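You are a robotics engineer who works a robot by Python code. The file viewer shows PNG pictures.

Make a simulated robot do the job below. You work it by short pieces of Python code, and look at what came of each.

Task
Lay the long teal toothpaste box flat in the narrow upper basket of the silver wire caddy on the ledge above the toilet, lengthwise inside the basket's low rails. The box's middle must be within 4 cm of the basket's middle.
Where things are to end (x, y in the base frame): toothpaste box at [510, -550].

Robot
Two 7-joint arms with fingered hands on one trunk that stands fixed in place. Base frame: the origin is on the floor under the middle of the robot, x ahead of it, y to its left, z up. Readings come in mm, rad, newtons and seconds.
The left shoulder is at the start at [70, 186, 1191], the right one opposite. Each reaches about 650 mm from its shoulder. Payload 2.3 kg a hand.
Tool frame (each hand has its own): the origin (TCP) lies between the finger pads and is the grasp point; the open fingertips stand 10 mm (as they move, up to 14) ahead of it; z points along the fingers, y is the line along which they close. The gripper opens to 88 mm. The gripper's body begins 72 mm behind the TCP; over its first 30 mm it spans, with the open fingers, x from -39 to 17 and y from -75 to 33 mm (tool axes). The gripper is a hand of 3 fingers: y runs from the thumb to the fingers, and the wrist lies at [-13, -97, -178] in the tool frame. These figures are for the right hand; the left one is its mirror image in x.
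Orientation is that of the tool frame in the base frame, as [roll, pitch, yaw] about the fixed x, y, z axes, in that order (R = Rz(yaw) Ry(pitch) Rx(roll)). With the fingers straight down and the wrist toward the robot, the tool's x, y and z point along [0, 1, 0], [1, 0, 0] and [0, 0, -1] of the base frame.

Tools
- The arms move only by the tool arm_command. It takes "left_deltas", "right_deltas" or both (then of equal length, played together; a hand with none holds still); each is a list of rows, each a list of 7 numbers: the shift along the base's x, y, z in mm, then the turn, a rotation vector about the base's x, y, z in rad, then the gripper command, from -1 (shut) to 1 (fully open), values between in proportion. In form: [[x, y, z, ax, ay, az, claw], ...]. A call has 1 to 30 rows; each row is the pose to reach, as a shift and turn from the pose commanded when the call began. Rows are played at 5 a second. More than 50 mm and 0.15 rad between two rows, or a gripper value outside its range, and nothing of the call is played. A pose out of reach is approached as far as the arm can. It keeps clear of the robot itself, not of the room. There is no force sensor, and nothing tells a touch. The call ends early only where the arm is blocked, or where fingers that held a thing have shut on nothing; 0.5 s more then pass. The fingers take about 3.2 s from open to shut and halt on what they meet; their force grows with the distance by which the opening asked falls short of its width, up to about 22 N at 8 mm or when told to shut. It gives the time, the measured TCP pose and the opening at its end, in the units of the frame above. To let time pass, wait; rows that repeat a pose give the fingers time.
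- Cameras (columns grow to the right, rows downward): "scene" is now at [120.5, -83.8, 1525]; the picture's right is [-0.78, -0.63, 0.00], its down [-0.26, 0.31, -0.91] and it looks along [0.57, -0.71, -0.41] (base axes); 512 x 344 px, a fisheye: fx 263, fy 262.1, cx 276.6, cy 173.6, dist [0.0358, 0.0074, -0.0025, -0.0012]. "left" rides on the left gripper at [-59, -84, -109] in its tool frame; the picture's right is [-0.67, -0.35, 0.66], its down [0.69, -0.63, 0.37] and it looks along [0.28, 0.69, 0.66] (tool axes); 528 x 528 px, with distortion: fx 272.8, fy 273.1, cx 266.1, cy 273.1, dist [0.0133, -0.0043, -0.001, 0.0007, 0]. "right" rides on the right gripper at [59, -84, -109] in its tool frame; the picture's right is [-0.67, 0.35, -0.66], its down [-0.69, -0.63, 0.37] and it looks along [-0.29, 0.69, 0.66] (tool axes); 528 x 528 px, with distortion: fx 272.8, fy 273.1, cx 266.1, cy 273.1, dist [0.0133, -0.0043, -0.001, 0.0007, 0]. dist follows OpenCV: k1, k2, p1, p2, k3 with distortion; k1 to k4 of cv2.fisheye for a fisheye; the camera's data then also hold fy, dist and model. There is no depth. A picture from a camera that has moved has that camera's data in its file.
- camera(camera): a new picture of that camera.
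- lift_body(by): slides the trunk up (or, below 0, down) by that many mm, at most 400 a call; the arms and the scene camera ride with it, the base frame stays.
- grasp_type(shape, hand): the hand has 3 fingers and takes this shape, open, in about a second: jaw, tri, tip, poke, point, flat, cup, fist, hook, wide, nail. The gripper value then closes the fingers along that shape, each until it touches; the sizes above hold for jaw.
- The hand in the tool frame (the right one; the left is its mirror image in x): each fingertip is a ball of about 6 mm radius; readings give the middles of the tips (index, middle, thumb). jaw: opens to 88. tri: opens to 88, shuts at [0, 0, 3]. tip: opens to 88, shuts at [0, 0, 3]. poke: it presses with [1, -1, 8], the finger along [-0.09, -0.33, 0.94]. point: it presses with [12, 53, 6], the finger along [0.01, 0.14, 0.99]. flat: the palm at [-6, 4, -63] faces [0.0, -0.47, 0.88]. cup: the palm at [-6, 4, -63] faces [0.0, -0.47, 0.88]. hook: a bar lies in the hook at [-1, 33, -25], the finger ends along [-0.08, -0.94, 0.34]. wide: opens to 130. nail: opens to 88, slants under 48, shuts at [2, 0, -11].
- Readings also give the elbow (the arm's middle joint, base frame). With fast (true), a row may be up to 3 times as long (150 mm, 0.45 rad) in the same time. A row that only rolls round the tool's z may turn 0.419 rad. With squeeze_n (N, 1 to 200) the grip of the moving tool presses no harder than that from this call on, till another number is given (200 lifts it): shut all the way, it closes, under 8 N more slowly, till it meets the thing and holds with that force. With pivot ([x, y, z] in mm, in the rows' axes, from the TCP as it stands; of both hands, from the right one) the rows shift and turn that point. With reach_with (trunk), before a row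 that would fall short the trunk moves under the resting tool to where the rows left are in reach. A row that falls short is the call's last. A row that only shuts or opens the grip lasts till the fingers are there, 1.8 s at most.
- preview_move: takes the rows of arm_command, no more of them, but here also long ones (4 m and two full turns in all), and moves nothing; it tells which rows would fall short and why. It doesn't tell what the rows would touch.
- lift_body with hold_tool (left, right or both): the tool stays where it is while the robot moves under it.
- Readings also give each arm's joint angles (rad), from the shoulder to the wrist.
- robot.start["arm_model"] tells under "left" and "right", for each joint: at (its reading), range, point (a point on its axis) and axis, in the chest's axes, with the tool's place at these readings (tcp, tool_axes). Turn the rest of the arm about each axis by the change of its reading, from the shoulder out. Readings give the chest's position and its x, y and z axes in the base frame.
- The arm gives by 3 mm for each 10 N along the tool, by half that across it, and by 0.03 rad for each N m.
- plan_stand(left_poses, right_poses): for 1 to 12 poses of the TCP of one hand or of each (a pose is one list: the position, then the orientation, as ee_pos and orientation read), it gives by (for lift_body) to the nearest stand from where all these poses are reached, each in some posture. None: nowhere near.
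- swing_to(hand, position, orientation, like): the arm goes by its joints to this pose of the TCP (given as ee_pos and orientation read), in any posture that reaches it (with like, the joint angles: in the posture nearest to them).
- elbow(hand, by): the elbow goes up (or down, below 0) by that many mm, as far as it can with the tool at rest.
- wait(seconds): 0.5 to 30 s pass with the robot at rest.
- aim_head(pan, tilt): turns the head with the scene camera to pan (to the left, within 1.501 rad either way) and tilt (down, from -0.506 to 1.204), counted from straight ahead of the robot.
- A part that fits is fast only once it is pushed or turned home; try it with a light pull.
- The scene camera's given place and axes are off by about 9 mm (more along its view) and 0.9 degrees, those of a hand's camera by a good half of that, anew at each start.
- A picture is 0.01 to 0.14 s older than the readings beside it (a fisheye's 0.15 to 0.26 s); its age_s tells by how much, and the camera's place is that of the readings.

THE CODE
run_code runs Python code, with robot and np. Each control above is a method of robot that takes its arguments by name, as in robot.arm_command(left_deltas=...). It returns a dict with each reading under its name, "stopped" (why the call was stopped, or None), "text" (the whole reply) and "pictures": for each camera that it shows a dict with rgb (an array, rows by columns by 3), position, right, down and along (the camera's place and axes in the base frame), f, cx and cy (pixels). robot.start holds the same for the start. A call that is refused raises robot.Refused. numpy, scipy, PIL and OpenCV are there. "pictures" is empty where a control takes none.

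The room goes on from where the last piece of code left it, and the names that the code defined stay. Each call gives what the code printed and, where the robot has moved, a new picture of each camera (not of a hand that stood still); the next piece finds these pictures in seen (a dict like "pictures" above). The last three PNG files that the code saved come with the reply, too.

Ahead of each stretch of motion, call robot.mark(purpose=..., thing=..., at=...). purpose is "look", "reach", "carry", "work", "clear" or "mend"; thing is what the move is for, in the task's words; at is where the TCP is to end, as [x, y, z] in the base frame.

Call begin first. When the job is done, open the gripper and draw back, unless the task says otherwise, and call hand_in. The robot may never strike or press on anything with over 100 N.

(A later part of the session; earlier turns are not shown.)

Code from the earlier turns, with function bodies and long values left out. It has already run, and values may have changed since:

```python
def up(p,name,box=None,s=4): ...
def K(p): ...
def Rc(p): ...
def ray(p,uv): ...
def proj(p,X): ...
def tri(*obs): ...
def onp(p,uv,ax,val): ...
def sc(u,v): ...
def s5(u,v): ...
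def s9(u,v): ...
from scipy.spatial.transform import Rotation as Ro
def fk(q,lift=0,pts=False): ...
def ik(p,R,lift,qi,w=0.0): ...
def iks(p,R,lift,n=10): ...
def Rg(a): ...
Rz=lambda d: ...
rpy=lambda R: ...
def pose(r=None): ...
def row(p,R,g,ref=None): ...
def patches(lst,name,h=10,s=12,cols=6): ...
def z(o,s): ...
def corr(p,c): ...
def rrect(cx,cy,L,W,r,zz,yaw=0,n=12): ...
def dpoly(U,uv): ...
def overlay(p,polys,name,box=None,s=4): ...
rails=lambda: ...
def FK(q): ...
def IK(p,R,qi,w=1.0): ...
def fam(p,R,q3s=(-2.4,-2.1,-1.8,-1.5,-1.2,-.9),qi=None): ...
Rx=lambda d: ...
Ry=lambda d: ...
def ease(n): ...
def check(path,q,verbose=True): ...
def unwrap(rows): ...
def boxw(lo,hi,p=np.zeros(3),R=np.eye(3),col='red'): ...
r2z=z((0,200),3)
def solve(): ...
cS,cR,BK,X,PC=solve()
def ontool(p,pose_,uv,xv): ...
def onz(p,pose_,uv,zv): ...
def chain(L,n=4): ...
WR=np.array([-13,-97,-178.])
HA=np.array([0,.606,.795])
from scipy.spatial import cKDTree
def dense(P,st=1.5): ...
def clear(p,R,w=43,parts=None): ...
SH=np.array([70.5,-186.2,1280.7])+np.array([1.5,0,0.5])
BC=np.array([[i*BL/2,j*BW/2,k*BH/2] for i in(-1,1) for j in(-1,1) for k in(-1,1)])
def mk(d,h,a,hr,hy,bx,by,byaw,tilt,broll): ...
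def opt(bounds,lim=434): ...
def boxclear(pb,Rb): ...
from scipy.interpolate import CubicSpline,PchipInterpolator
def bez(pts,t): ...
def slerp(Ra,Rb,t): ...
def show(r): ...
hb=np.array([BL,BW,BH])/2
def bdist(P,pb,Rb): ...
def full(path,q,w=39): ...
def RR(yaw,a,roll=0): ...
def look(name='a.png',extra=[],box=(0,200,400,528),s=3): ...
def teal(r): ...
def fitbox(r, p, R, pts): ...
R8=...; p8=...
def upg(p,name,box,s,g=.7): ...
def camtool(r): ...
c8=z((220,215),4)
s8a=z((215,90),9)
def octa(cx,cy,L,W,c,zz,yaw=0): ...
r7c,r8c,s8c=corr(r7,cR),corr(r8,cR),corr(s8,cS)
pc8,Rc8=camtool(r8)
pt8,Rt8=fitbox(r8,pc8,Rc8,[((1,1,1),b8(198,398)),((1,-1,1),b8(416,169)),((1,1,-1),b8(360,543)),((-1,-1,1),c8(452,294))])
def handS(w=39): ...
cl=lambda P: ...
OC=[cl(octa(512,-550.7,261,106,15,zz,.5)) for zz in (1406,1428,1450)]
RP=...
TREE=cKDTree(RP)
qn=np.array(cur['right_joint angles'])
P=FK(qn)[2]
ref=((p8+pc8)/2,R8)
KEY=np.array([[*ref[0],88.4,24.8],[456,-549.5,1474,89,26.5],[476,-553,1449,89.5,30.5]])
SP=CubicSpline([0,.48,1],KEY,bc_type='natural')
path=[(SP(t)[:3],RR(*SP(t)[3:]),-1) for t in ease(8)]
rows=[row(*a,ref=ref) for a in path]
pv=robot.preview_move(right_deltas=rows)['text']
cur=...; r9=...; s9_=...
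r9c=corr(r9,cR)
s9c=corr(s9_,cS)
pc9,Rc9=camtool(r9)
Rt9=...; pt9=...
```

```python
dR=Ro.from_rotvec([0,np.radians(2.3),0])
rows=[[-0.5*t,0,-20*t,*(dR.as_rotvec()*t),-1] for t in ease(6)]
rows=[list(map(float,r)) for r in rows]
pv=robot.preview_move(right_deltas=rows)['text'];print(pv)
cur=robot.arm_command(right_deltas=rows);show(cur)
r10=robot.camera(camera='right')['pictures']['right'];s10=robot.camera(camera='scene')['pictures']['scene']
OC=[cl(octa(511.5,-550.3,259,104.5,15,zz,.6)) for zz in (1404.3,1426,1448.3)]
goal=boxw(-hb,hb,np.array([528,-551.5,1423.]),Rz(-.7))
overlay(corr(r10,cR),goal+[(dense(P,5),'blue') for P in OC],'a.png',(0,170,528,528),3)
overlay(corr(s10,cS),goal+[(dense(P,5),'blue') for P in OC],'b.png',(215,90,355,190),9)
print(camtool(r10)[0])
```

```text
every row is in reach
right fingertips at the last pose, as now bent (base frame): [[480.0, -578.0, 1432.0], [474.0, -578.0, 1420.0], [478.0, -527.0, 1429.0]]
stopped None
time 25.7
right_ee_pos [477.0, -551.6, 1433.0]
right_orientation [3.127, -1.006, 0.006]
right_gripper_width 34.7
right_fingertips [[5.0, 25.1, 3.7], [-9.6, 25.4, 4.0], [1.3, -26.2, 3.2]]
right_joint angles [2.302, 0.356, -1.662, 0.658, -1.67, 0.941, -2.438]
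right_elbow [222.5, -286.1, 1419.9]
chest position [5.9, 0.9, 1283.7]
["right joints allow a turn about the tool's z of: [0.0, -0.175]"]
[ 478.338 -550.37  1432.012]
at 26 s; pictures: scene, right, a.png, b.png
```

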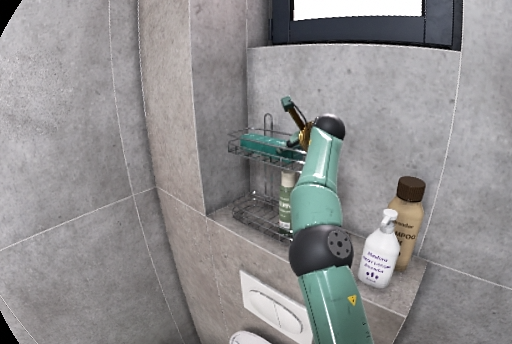

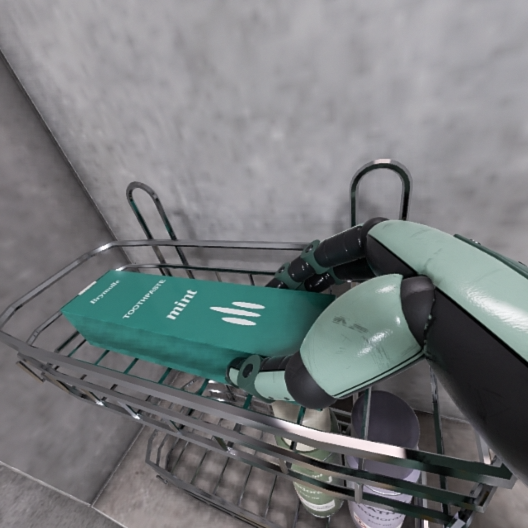

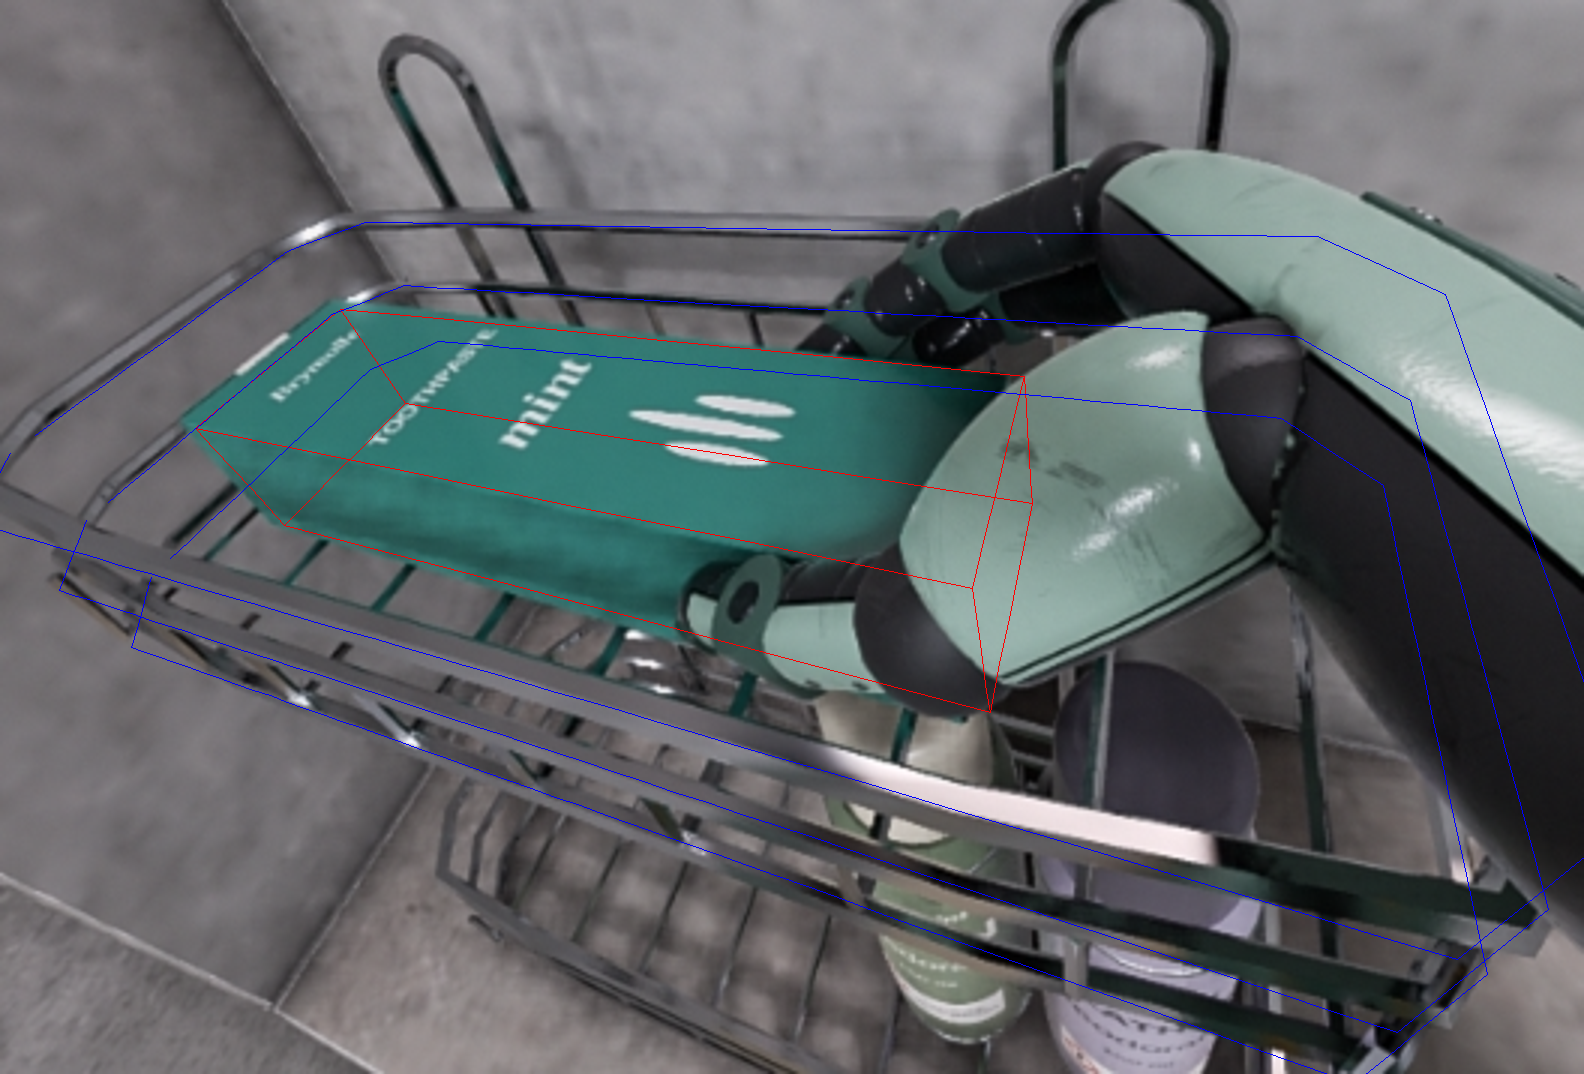

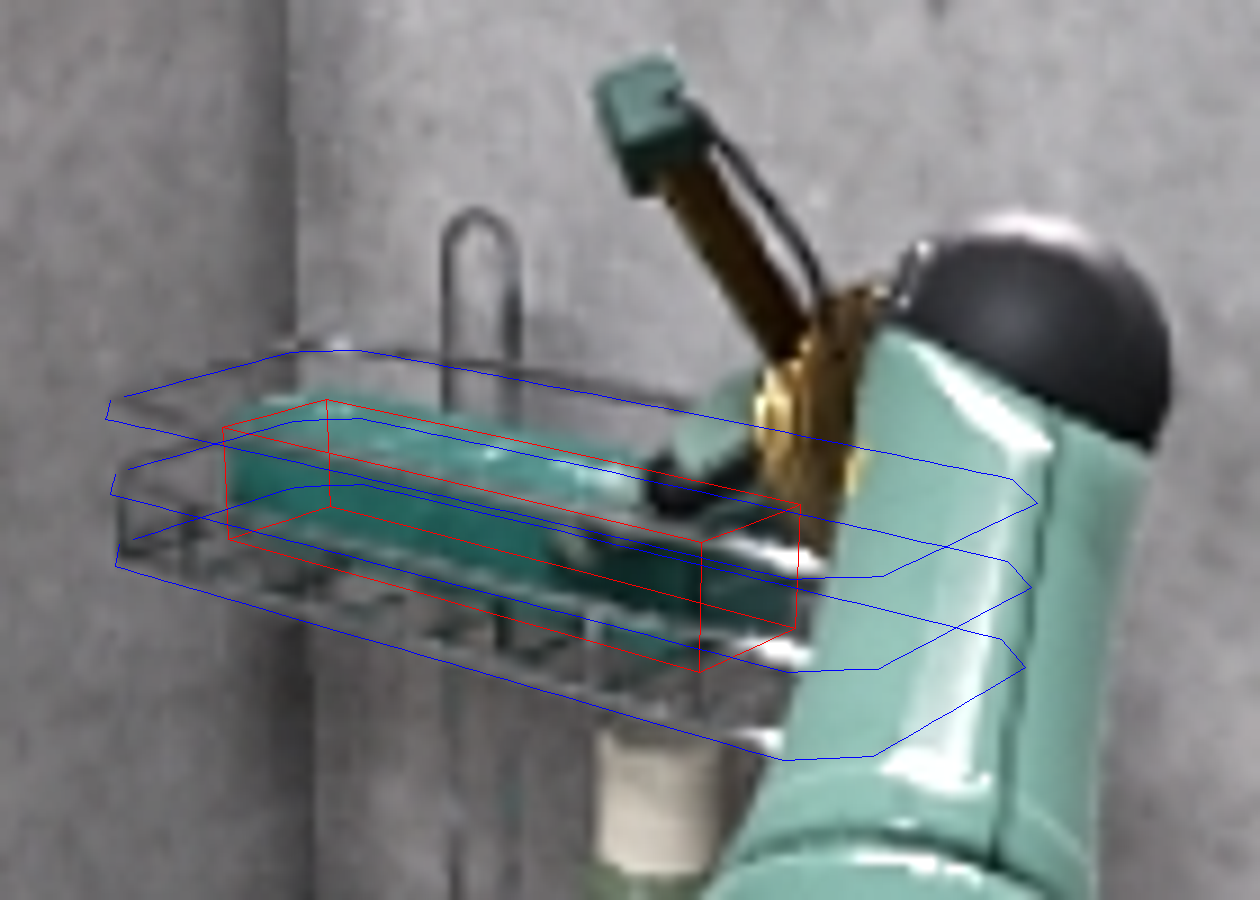

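```python
robot.mark(purpose="clear",thing="toothpaste box",at=[375,-455,1515])
cur=robot.arm_command(right_deltas=[[0,0,0,0,0,0,0.14]]);show(cur)
r11=robot.camera(camera='right')['pictures']['right'];s11=robot.camera(camera='scene')['pictures']['scene']
overlay(corr(r11,cR),goal+[(dense(P,5),'blue') for P in OC],'a.png',(0,170,528,528),3)
overlay(corr(s11,cS),goal+[(dense(P,5),'blue') for P in OC],'b.png',(215,90,355,190),9)
print(camtool(r11)[0])
ref=(np.array([476.5,-552.8,1429.5]),RR(89.7,32.8))
KEY=np.array([[*ref[0],89.7,32.8],[473,-552.5,1452,89.5,30],[456,-549,1480,88.5,26.5],[420,-517,1505,82,25],[375,-455,1515,70,25]])
SP=PchipInterpolator([0,.2,.43,.7,1],KEY)
ts=ease(15)
path=[(SP(t)[:3],RR(*SP(t)[3:]),float(np.interp(t,[0,.58,1],[.14,.14,1]))) for t in ts]
q=np.array(cur['right_joint angles'])
for p,R,g in path:
    q,e=IK(p,R,q);w=44*(g+1)-2;H=np.concatenate(list(handS(w).values()));W=H[:,:3]@R.T+p
    L=np.abs((W-[528,-551.5,1423])@Rz(-.7))-hb
    print(p.round(),round(g,2),q.round(2),round(e),{k:round(v,1) for k,v in clear(p,R,w).items()},'box',(np.linalg.norm(np.maximum(L,0),axis=1)-H[:,3]).min().round(1))
rows=[row(*a,ref=ref) for a in path]
print(robot.preview_move(right_deltas=rows)['text'])
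```

```text
stopped None
time 27.2
right_ee_pos [477.2, -550.7, 1430.1]
right_orientation [-3.137, -0.991, -0.011]
right_gripper_width 50.9
right_fingertips [[4.1, 30.7, 3.5], [-9.0, 31.6, 3.4], [0.0, -30.9, 2.9]]
right_joint angles [2.304, 0.36, -1.667, 0.648, -1.681, 0.958, -2.428]
right_elbow [223.3, -287.5, 1423.1]
chest position [6.7, 0.7, 1283.3]
["right joints allow a turn about the tool's z of: [0.0, -0.175]"]
[ 477.912 -549.33  1429.631]
[ 476. -553. 1435.] 0.14 [ 2.3   0.41 -1.68  0.52 -1.7   0.96 -2.34] 0 {'thumb': 1.6, 'mid': 5.2, 'idx': 6.0, 'palm': 6.1, 'flange': 16.0} box -0.1
[ 475. -553. 1441.] 0.14 [ 2.31  0.43 -1.69  0.49 -1.7   0.96 -2.32] 0 {'thumb': 3.0, 'mid': 4.0, 'idx': 7.4, 'palm': 10.3, 'flange': 19.0} box -0.0
[ 474. -553. 1448.] 0.14 [ 2.32  0.44 -1.7   0.46 -1.71  0.97 -2.29] 0 {'thumb': 4.5, 'mid': 5.0, 'idx': 8.8, 'palm': 15.2, 'flange': 23.4} box 1.6
[ 472. -552. 1456.] 0.14 [ 2.34  0.45 -1.71  0.43 -1.71  0.97 -2.27] 0 {'thumb': 8.0, 'mid': 5.2, 'idx': 7.8, 'palm': 20.8, 'flange': 29.1} box 5.6
[ 467. -552. 1465.] 0.14 [ 2.36  0.43 -1.71  0.46 -1.71  0.97 -2.28] 0 {'thumb': 14.0, 'mid': 6.7, 'idx': 7.2, 'palm': 27.3, 'flange': 37.1} box 11.6
[ 461. -550. 1474.] 0.14 [ 2.38  0.4  -1.71  0.52 -1.7   0.97 -2.31] 0 {'thumb': 20.4, 'mid': 9.2, 'idx': 9.5, 'palm': 34.2, 'flange': 46.7} box 19.6
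[ 453. -548. 1483.] 0.14 [ 2.41  0.36 -1.71  0.59 -1.7   0.97 -2.34] 0 {'thumb': 26.0, 'mid': 10.9, 'idx': 14.2, 'palm': 41.0, 'flange': 57.4} box 27.4
[ 443. -540. 1492.] 0.14 [ 2.42  0.28 -1.72  0.72 -1.69  0.97 -2.37] 0 {'thumb': 30.8, 'mid': 20.0, 'idx': 24.7, 'palm': 48.6, 'flange': 71.8} box 35.4
[ 432. -529. 1499.] 0.22 [ 2.43  0.18 -1.74  0.87 -1.7   0.97 -2.4 ] 0 {'thumb': 36.8, 'mid': 31.7, 'idx': 36.6, 'palm': 57.2, 'flange': 88.7} box 45.0
[ 421. -518. 1505.] 0.38 [ 2.44  0.08 -1.76  0.99 -1.71  0.97 -2.41] 0 {'thumb': 44.6, 'mid': 43.0, 'idx': 46.5, 'palm': 65.2, 'flange': 105.3} box 54.8
[ 410. -506. 1508.] 0.53 [ 2.43 -0.   -1.79  1.09 -1.73  0.98 -2.4 ] 0 {'thumb': 53.8, 'mid': 43.6, 'idx': 56.2, 'palm': 72.9, 'flange': 120.9} box 64.2
[ 400. -493. 1511.] 0.67 [ 2.42 -0.08 -1.82  1.18 -1.76  0.99 -2.38] 0 {'thumb': 65.0, 'mid': 43.0, 'idx': 56.6, 'palm': 82.9, 'flange': 136.5} box 74.1
[ 391. -479. 1513.] 0.79 [ 2.41 -0.16 -1.86  1.26 -1.79  1.   -2.35] 0 {'thumb': 77.0, 'mid': 44.5, 'idx': 57.2, 'palm': 94.3, 'flange': 151.8} box 83.9
[ 382. -467. 1515.] 0.9 [ 2.39 -0.23 -1.89  1.33 -1.83  1.01 -2.31] 0 {'thumb': 88.7, 'mid': 47.5, 'idx': 58.9, 'palm': 106.0, 'flange': 166.1} box 94.2
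[ 375. -455. 1515.] 1.0 [ 2.37 -0.29 -1.92  1.38 -1.87  1.03 -2.28] 0 {'thumb': 99.4, 'mid': 52.4, 'idx': 62.1, 'palm': 117.2, 'flange': 179.0} box 104.1
every row is in reach
right fingertips at the last pose, as now bent (base frame): [[368.0, -486.0, 1518.0], [362.0, -485.0, 1506.0], [387.0, -427.0, 1514.0]]
at 27 s; pictures: scene, right, a.png, b.png
```

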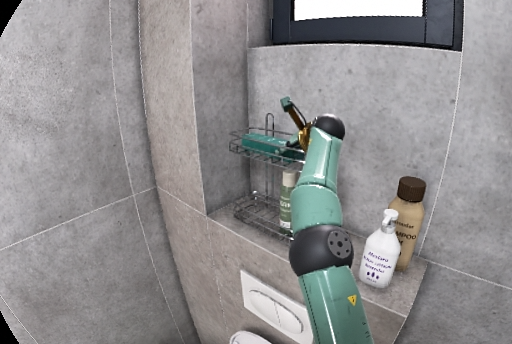

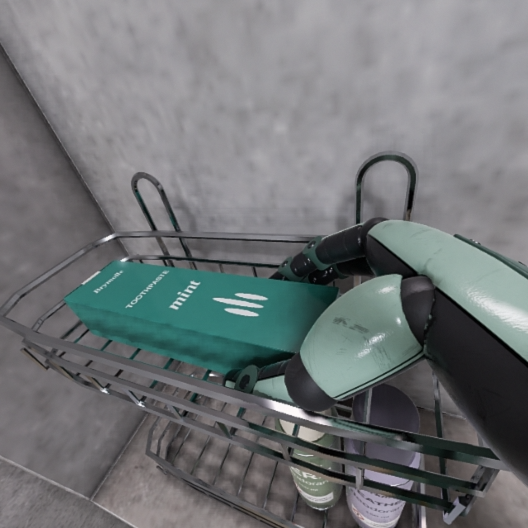

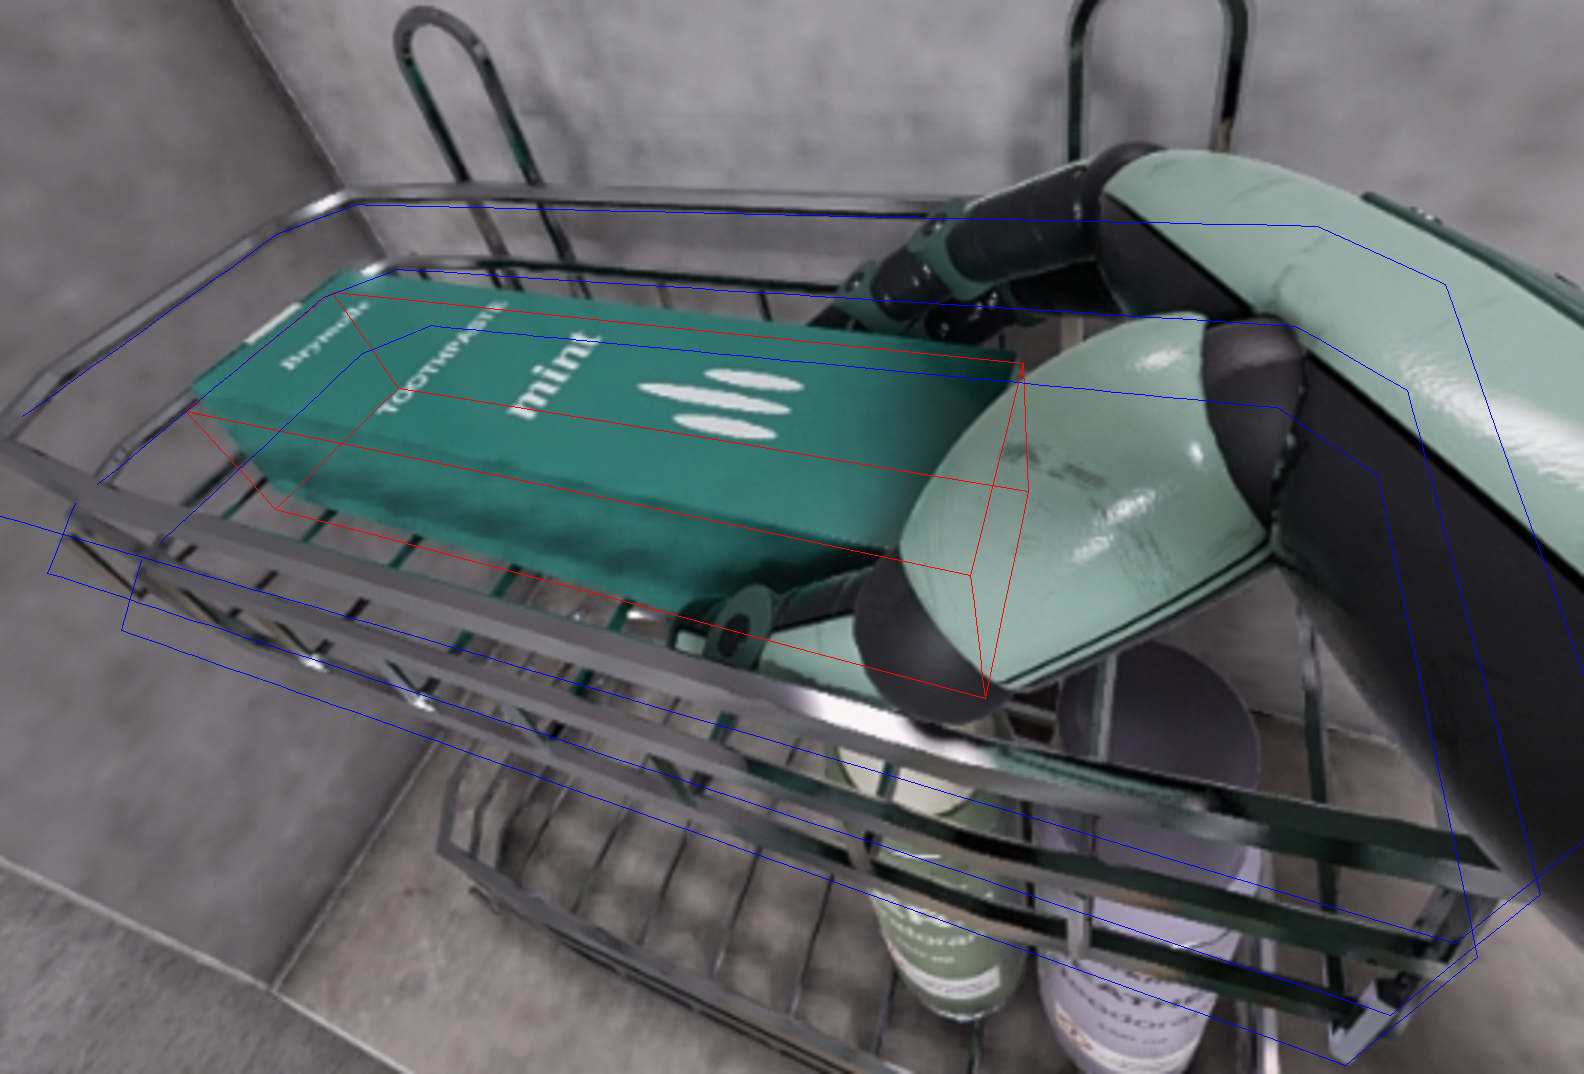

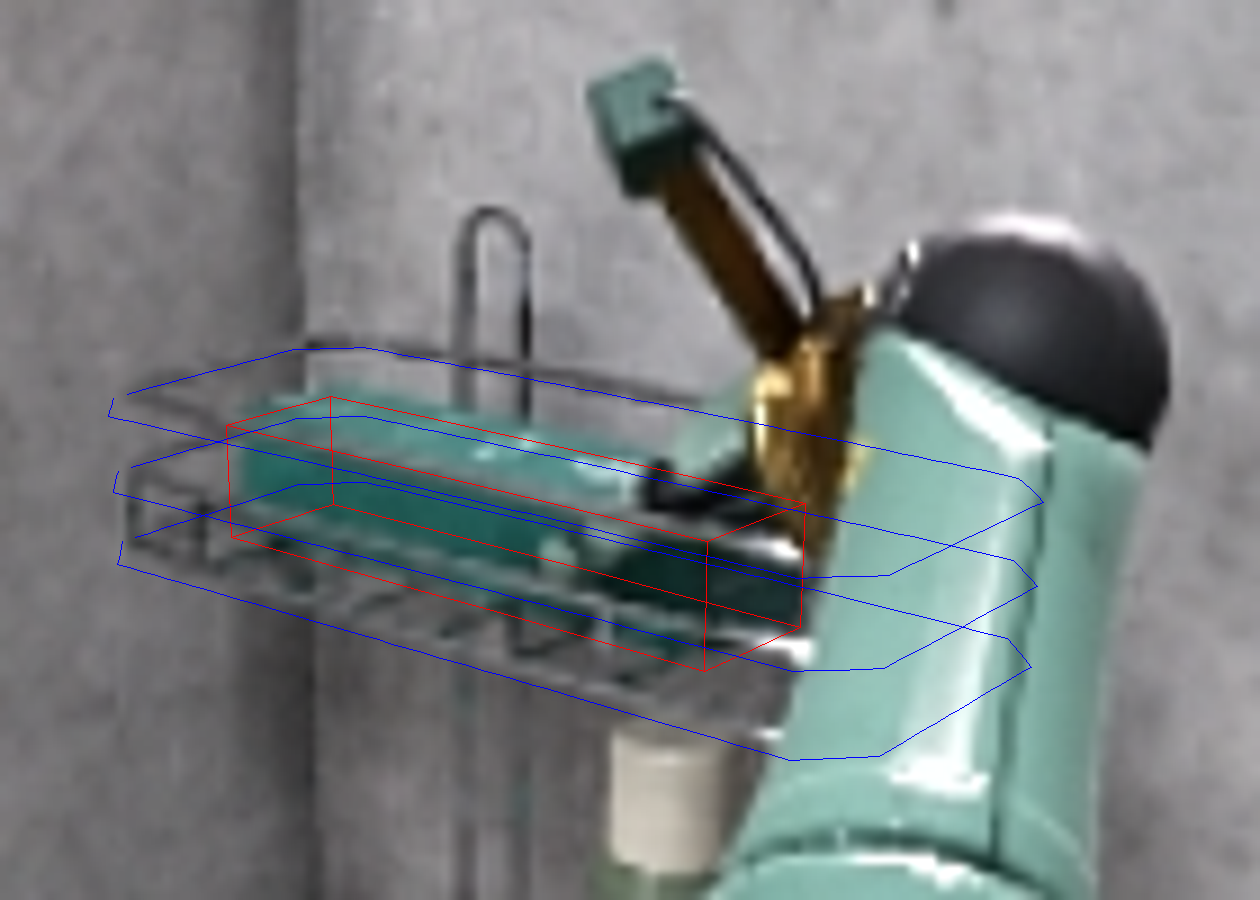

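```python
KEY=np.array([[*ref[0],89.7,32.8],[474,-551.5,1452,89.5,30.3],[457,-547,1480,88.5,26.5],[420,-517,1505,82,25],[375,-455,1515,70,25]])
SP=PchipInterpolator([0,.2,.43,.7,1],KEY)
ts=[.02,.045,.075,.11,.15,.195,.25,.315,.39,.47,.555,.64,.725,.81,.885,.95,1]
path=[(SP(t)[:3],RR(*SP(t)[3:]),float(np.interp(t,[0,.56,1],[.14,.14,1]))) for t in ts]
rows=[row(*a,ref=ref) for a in path]
pv=robot.preview_move(right_deltas=rows)['text'];print(pv)
if pv.startswith('every'):
    cur=robot.arm_command(right_deltas=rows);show(cur)
    r12=robot.camera(camera='right')['pictures']['right'];s12=robot.camera(camera='scene')['pictures']['scene']
    overlay(corr(r12,cR),goal+[(dense(P,5),'blue') for P in OC],'a.png',(0,170,528,528),3)
    overlay(corr(s12,cS),goal+[(dense(P,5),'blue') for P in OC],'b.png',(215,90,355,190),9)
```

```text
every row is in reach
right fingertips at the last pose, as now bent (base frame): [[368.0, -486.0, 1518.0], [362.0, -485.0, 1506.0], [387.0, -427.0, 1514.0]]
stopped None
time 31.7
right_ee_pos [375.1, -455.6, 1514.5]
right_orientation [-3.139, -1.136, -0.349]
right_gripper_width 83.5
right_fingertips [[4.9, 50.6, 2.1], [-9.8, 49.6, 3.2], [0.6, -50.2, 0.7]]
right_joint angles [2.386, -0.298, -1.913, 1.415, -1.861, 1.012, -2.314]
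right_elbow [219.1, -140.4, 1450.9]
chest position [6.1, 0.5, 1284.0]
["right joints allow a turn about the tool's z of: [0.698, 0.0]"]
at 32 s; pictures: scene, right, a.png, b.png
```

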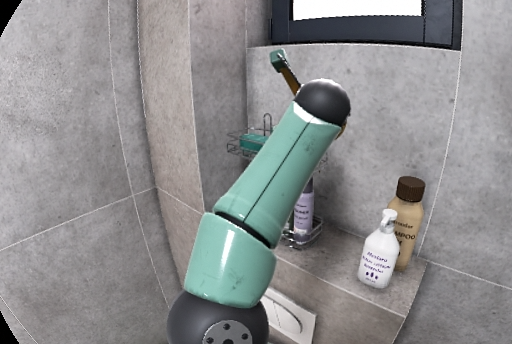

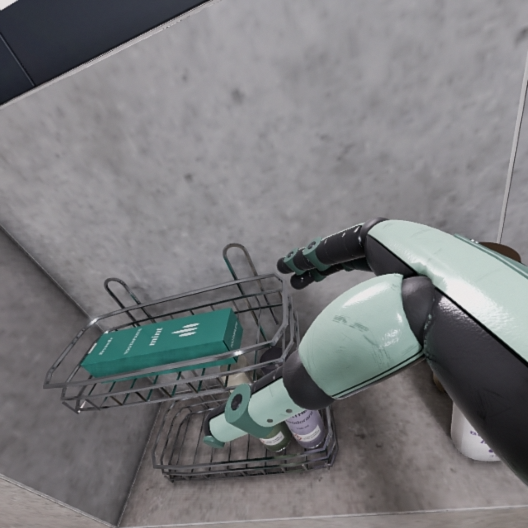

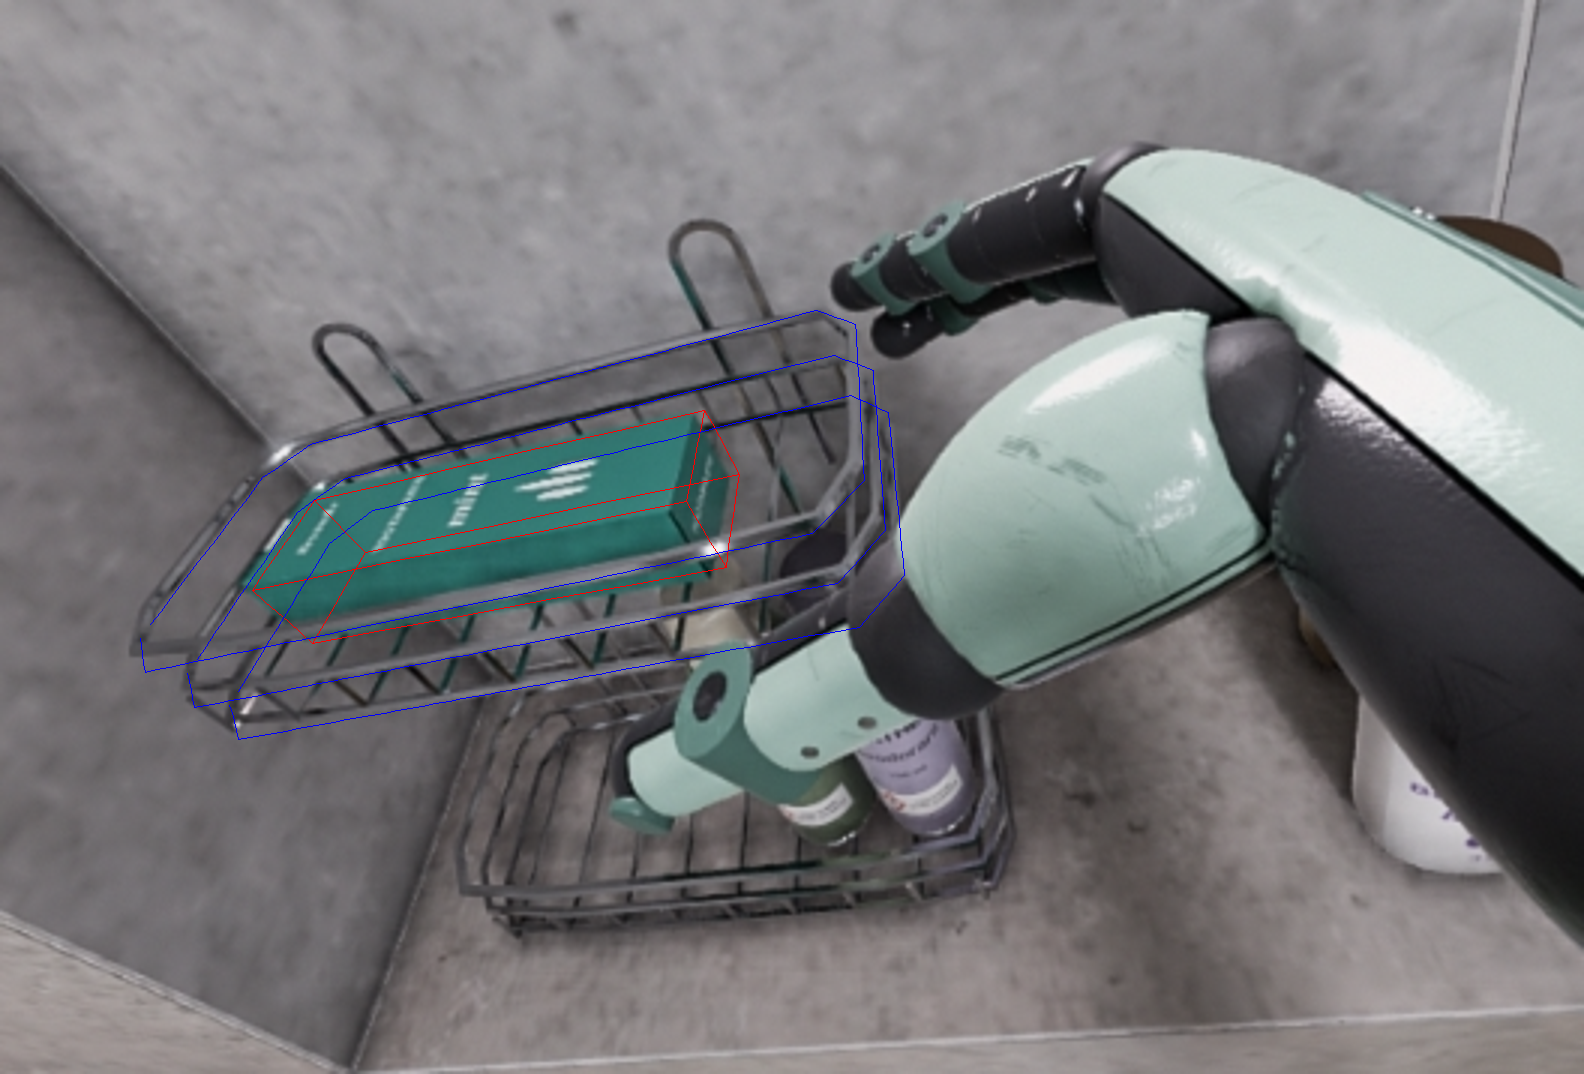

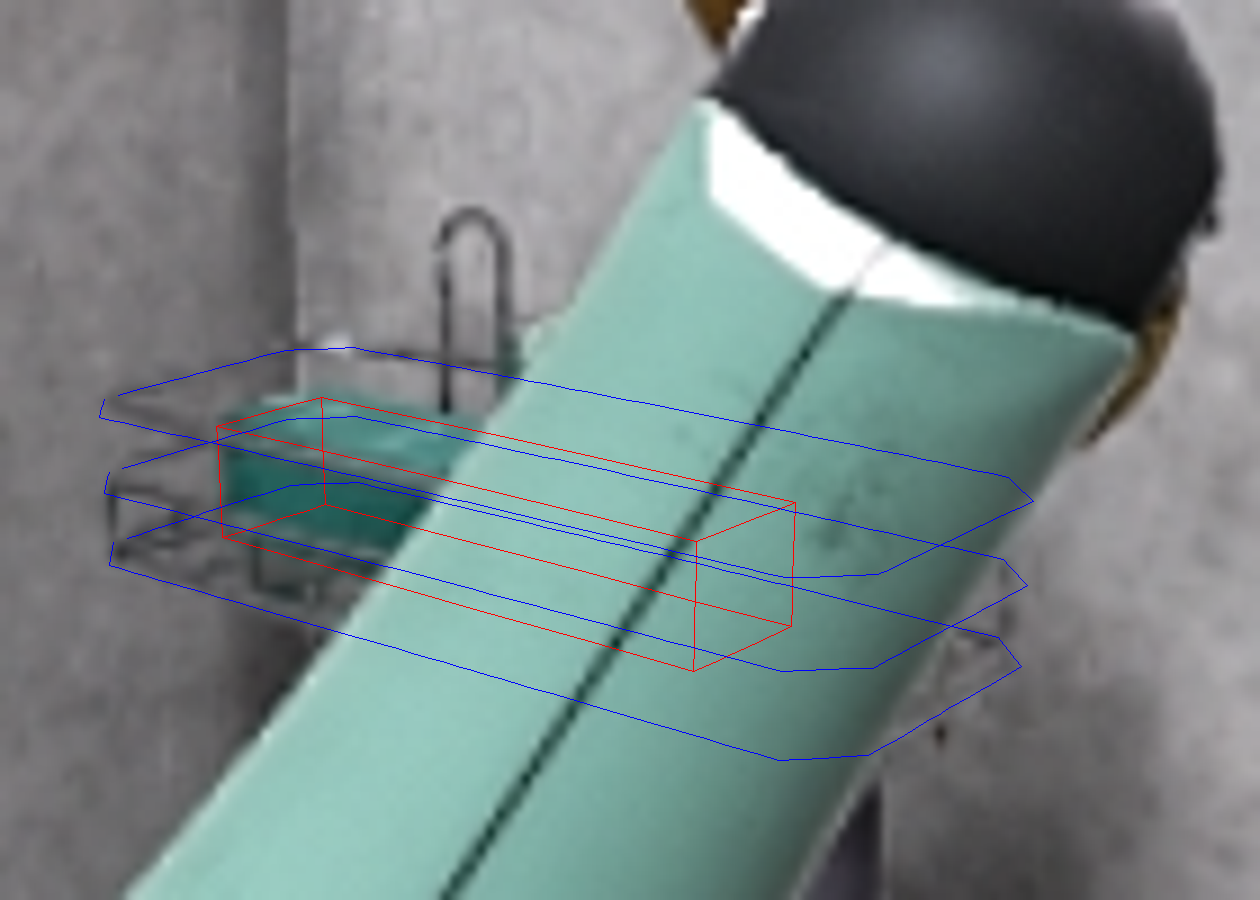

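```python
c=corr(r12,cR);zz=z((0,170),3)
B=np.array([onp(c,zz(*q),2,1441) for q in ((243,585),(312,493),(690,414),(671,504))]);print(B,B.mean(0))
T=np.array([onp(c,zz(*q),2,1449) for q in ((138,650),(315,437),(812,316),(815,520))]);print(T,T.mean(0))
d=B[:2].mean(0)-B[2:].mean(0);print('offset',(B.mean(0)-T.mean(0))[:2],'yaw',np.degrees(np.arctan2(d[1],d[0])))
upg(robot.camera(camera='right')['pictures']['right'],'a.png',(30,230,360,500),4)
```

```text
[[ 619.6 -534.1 1441. ]
 [ 616.6 -577.6 1441. ]
 [ 447.  -570.4 1441. ]
 [ 446.9 -528.6 1441. ]] [ 532.525 -552.675 1441.   ]
[[ 636.1 -506.2 1449. ]
 [ 626.2 -605.1 1449. ]
 [ 398.9 -599.9 1449. ]
 [ 395.7 -503.2 1449. ]] [ 514.225 -553.6   1449.   ]
offset [18.3    0.925] yaw -2.1248109520986054
at 32 s; pictures: a.png
```

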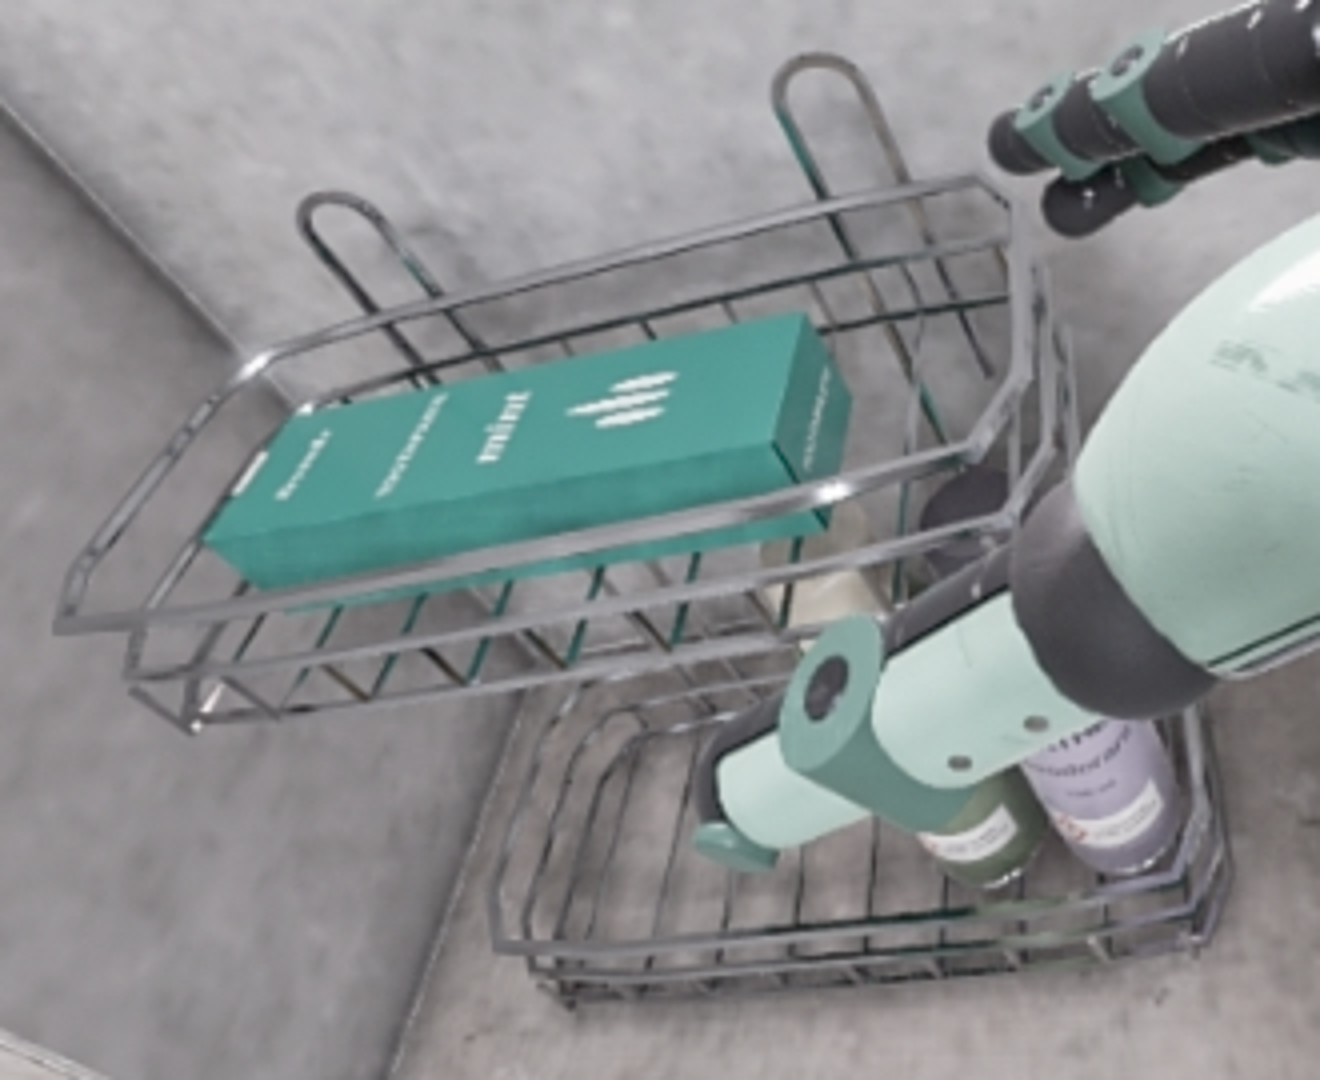

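Request:
hand_in()

```text
Handed in.
```

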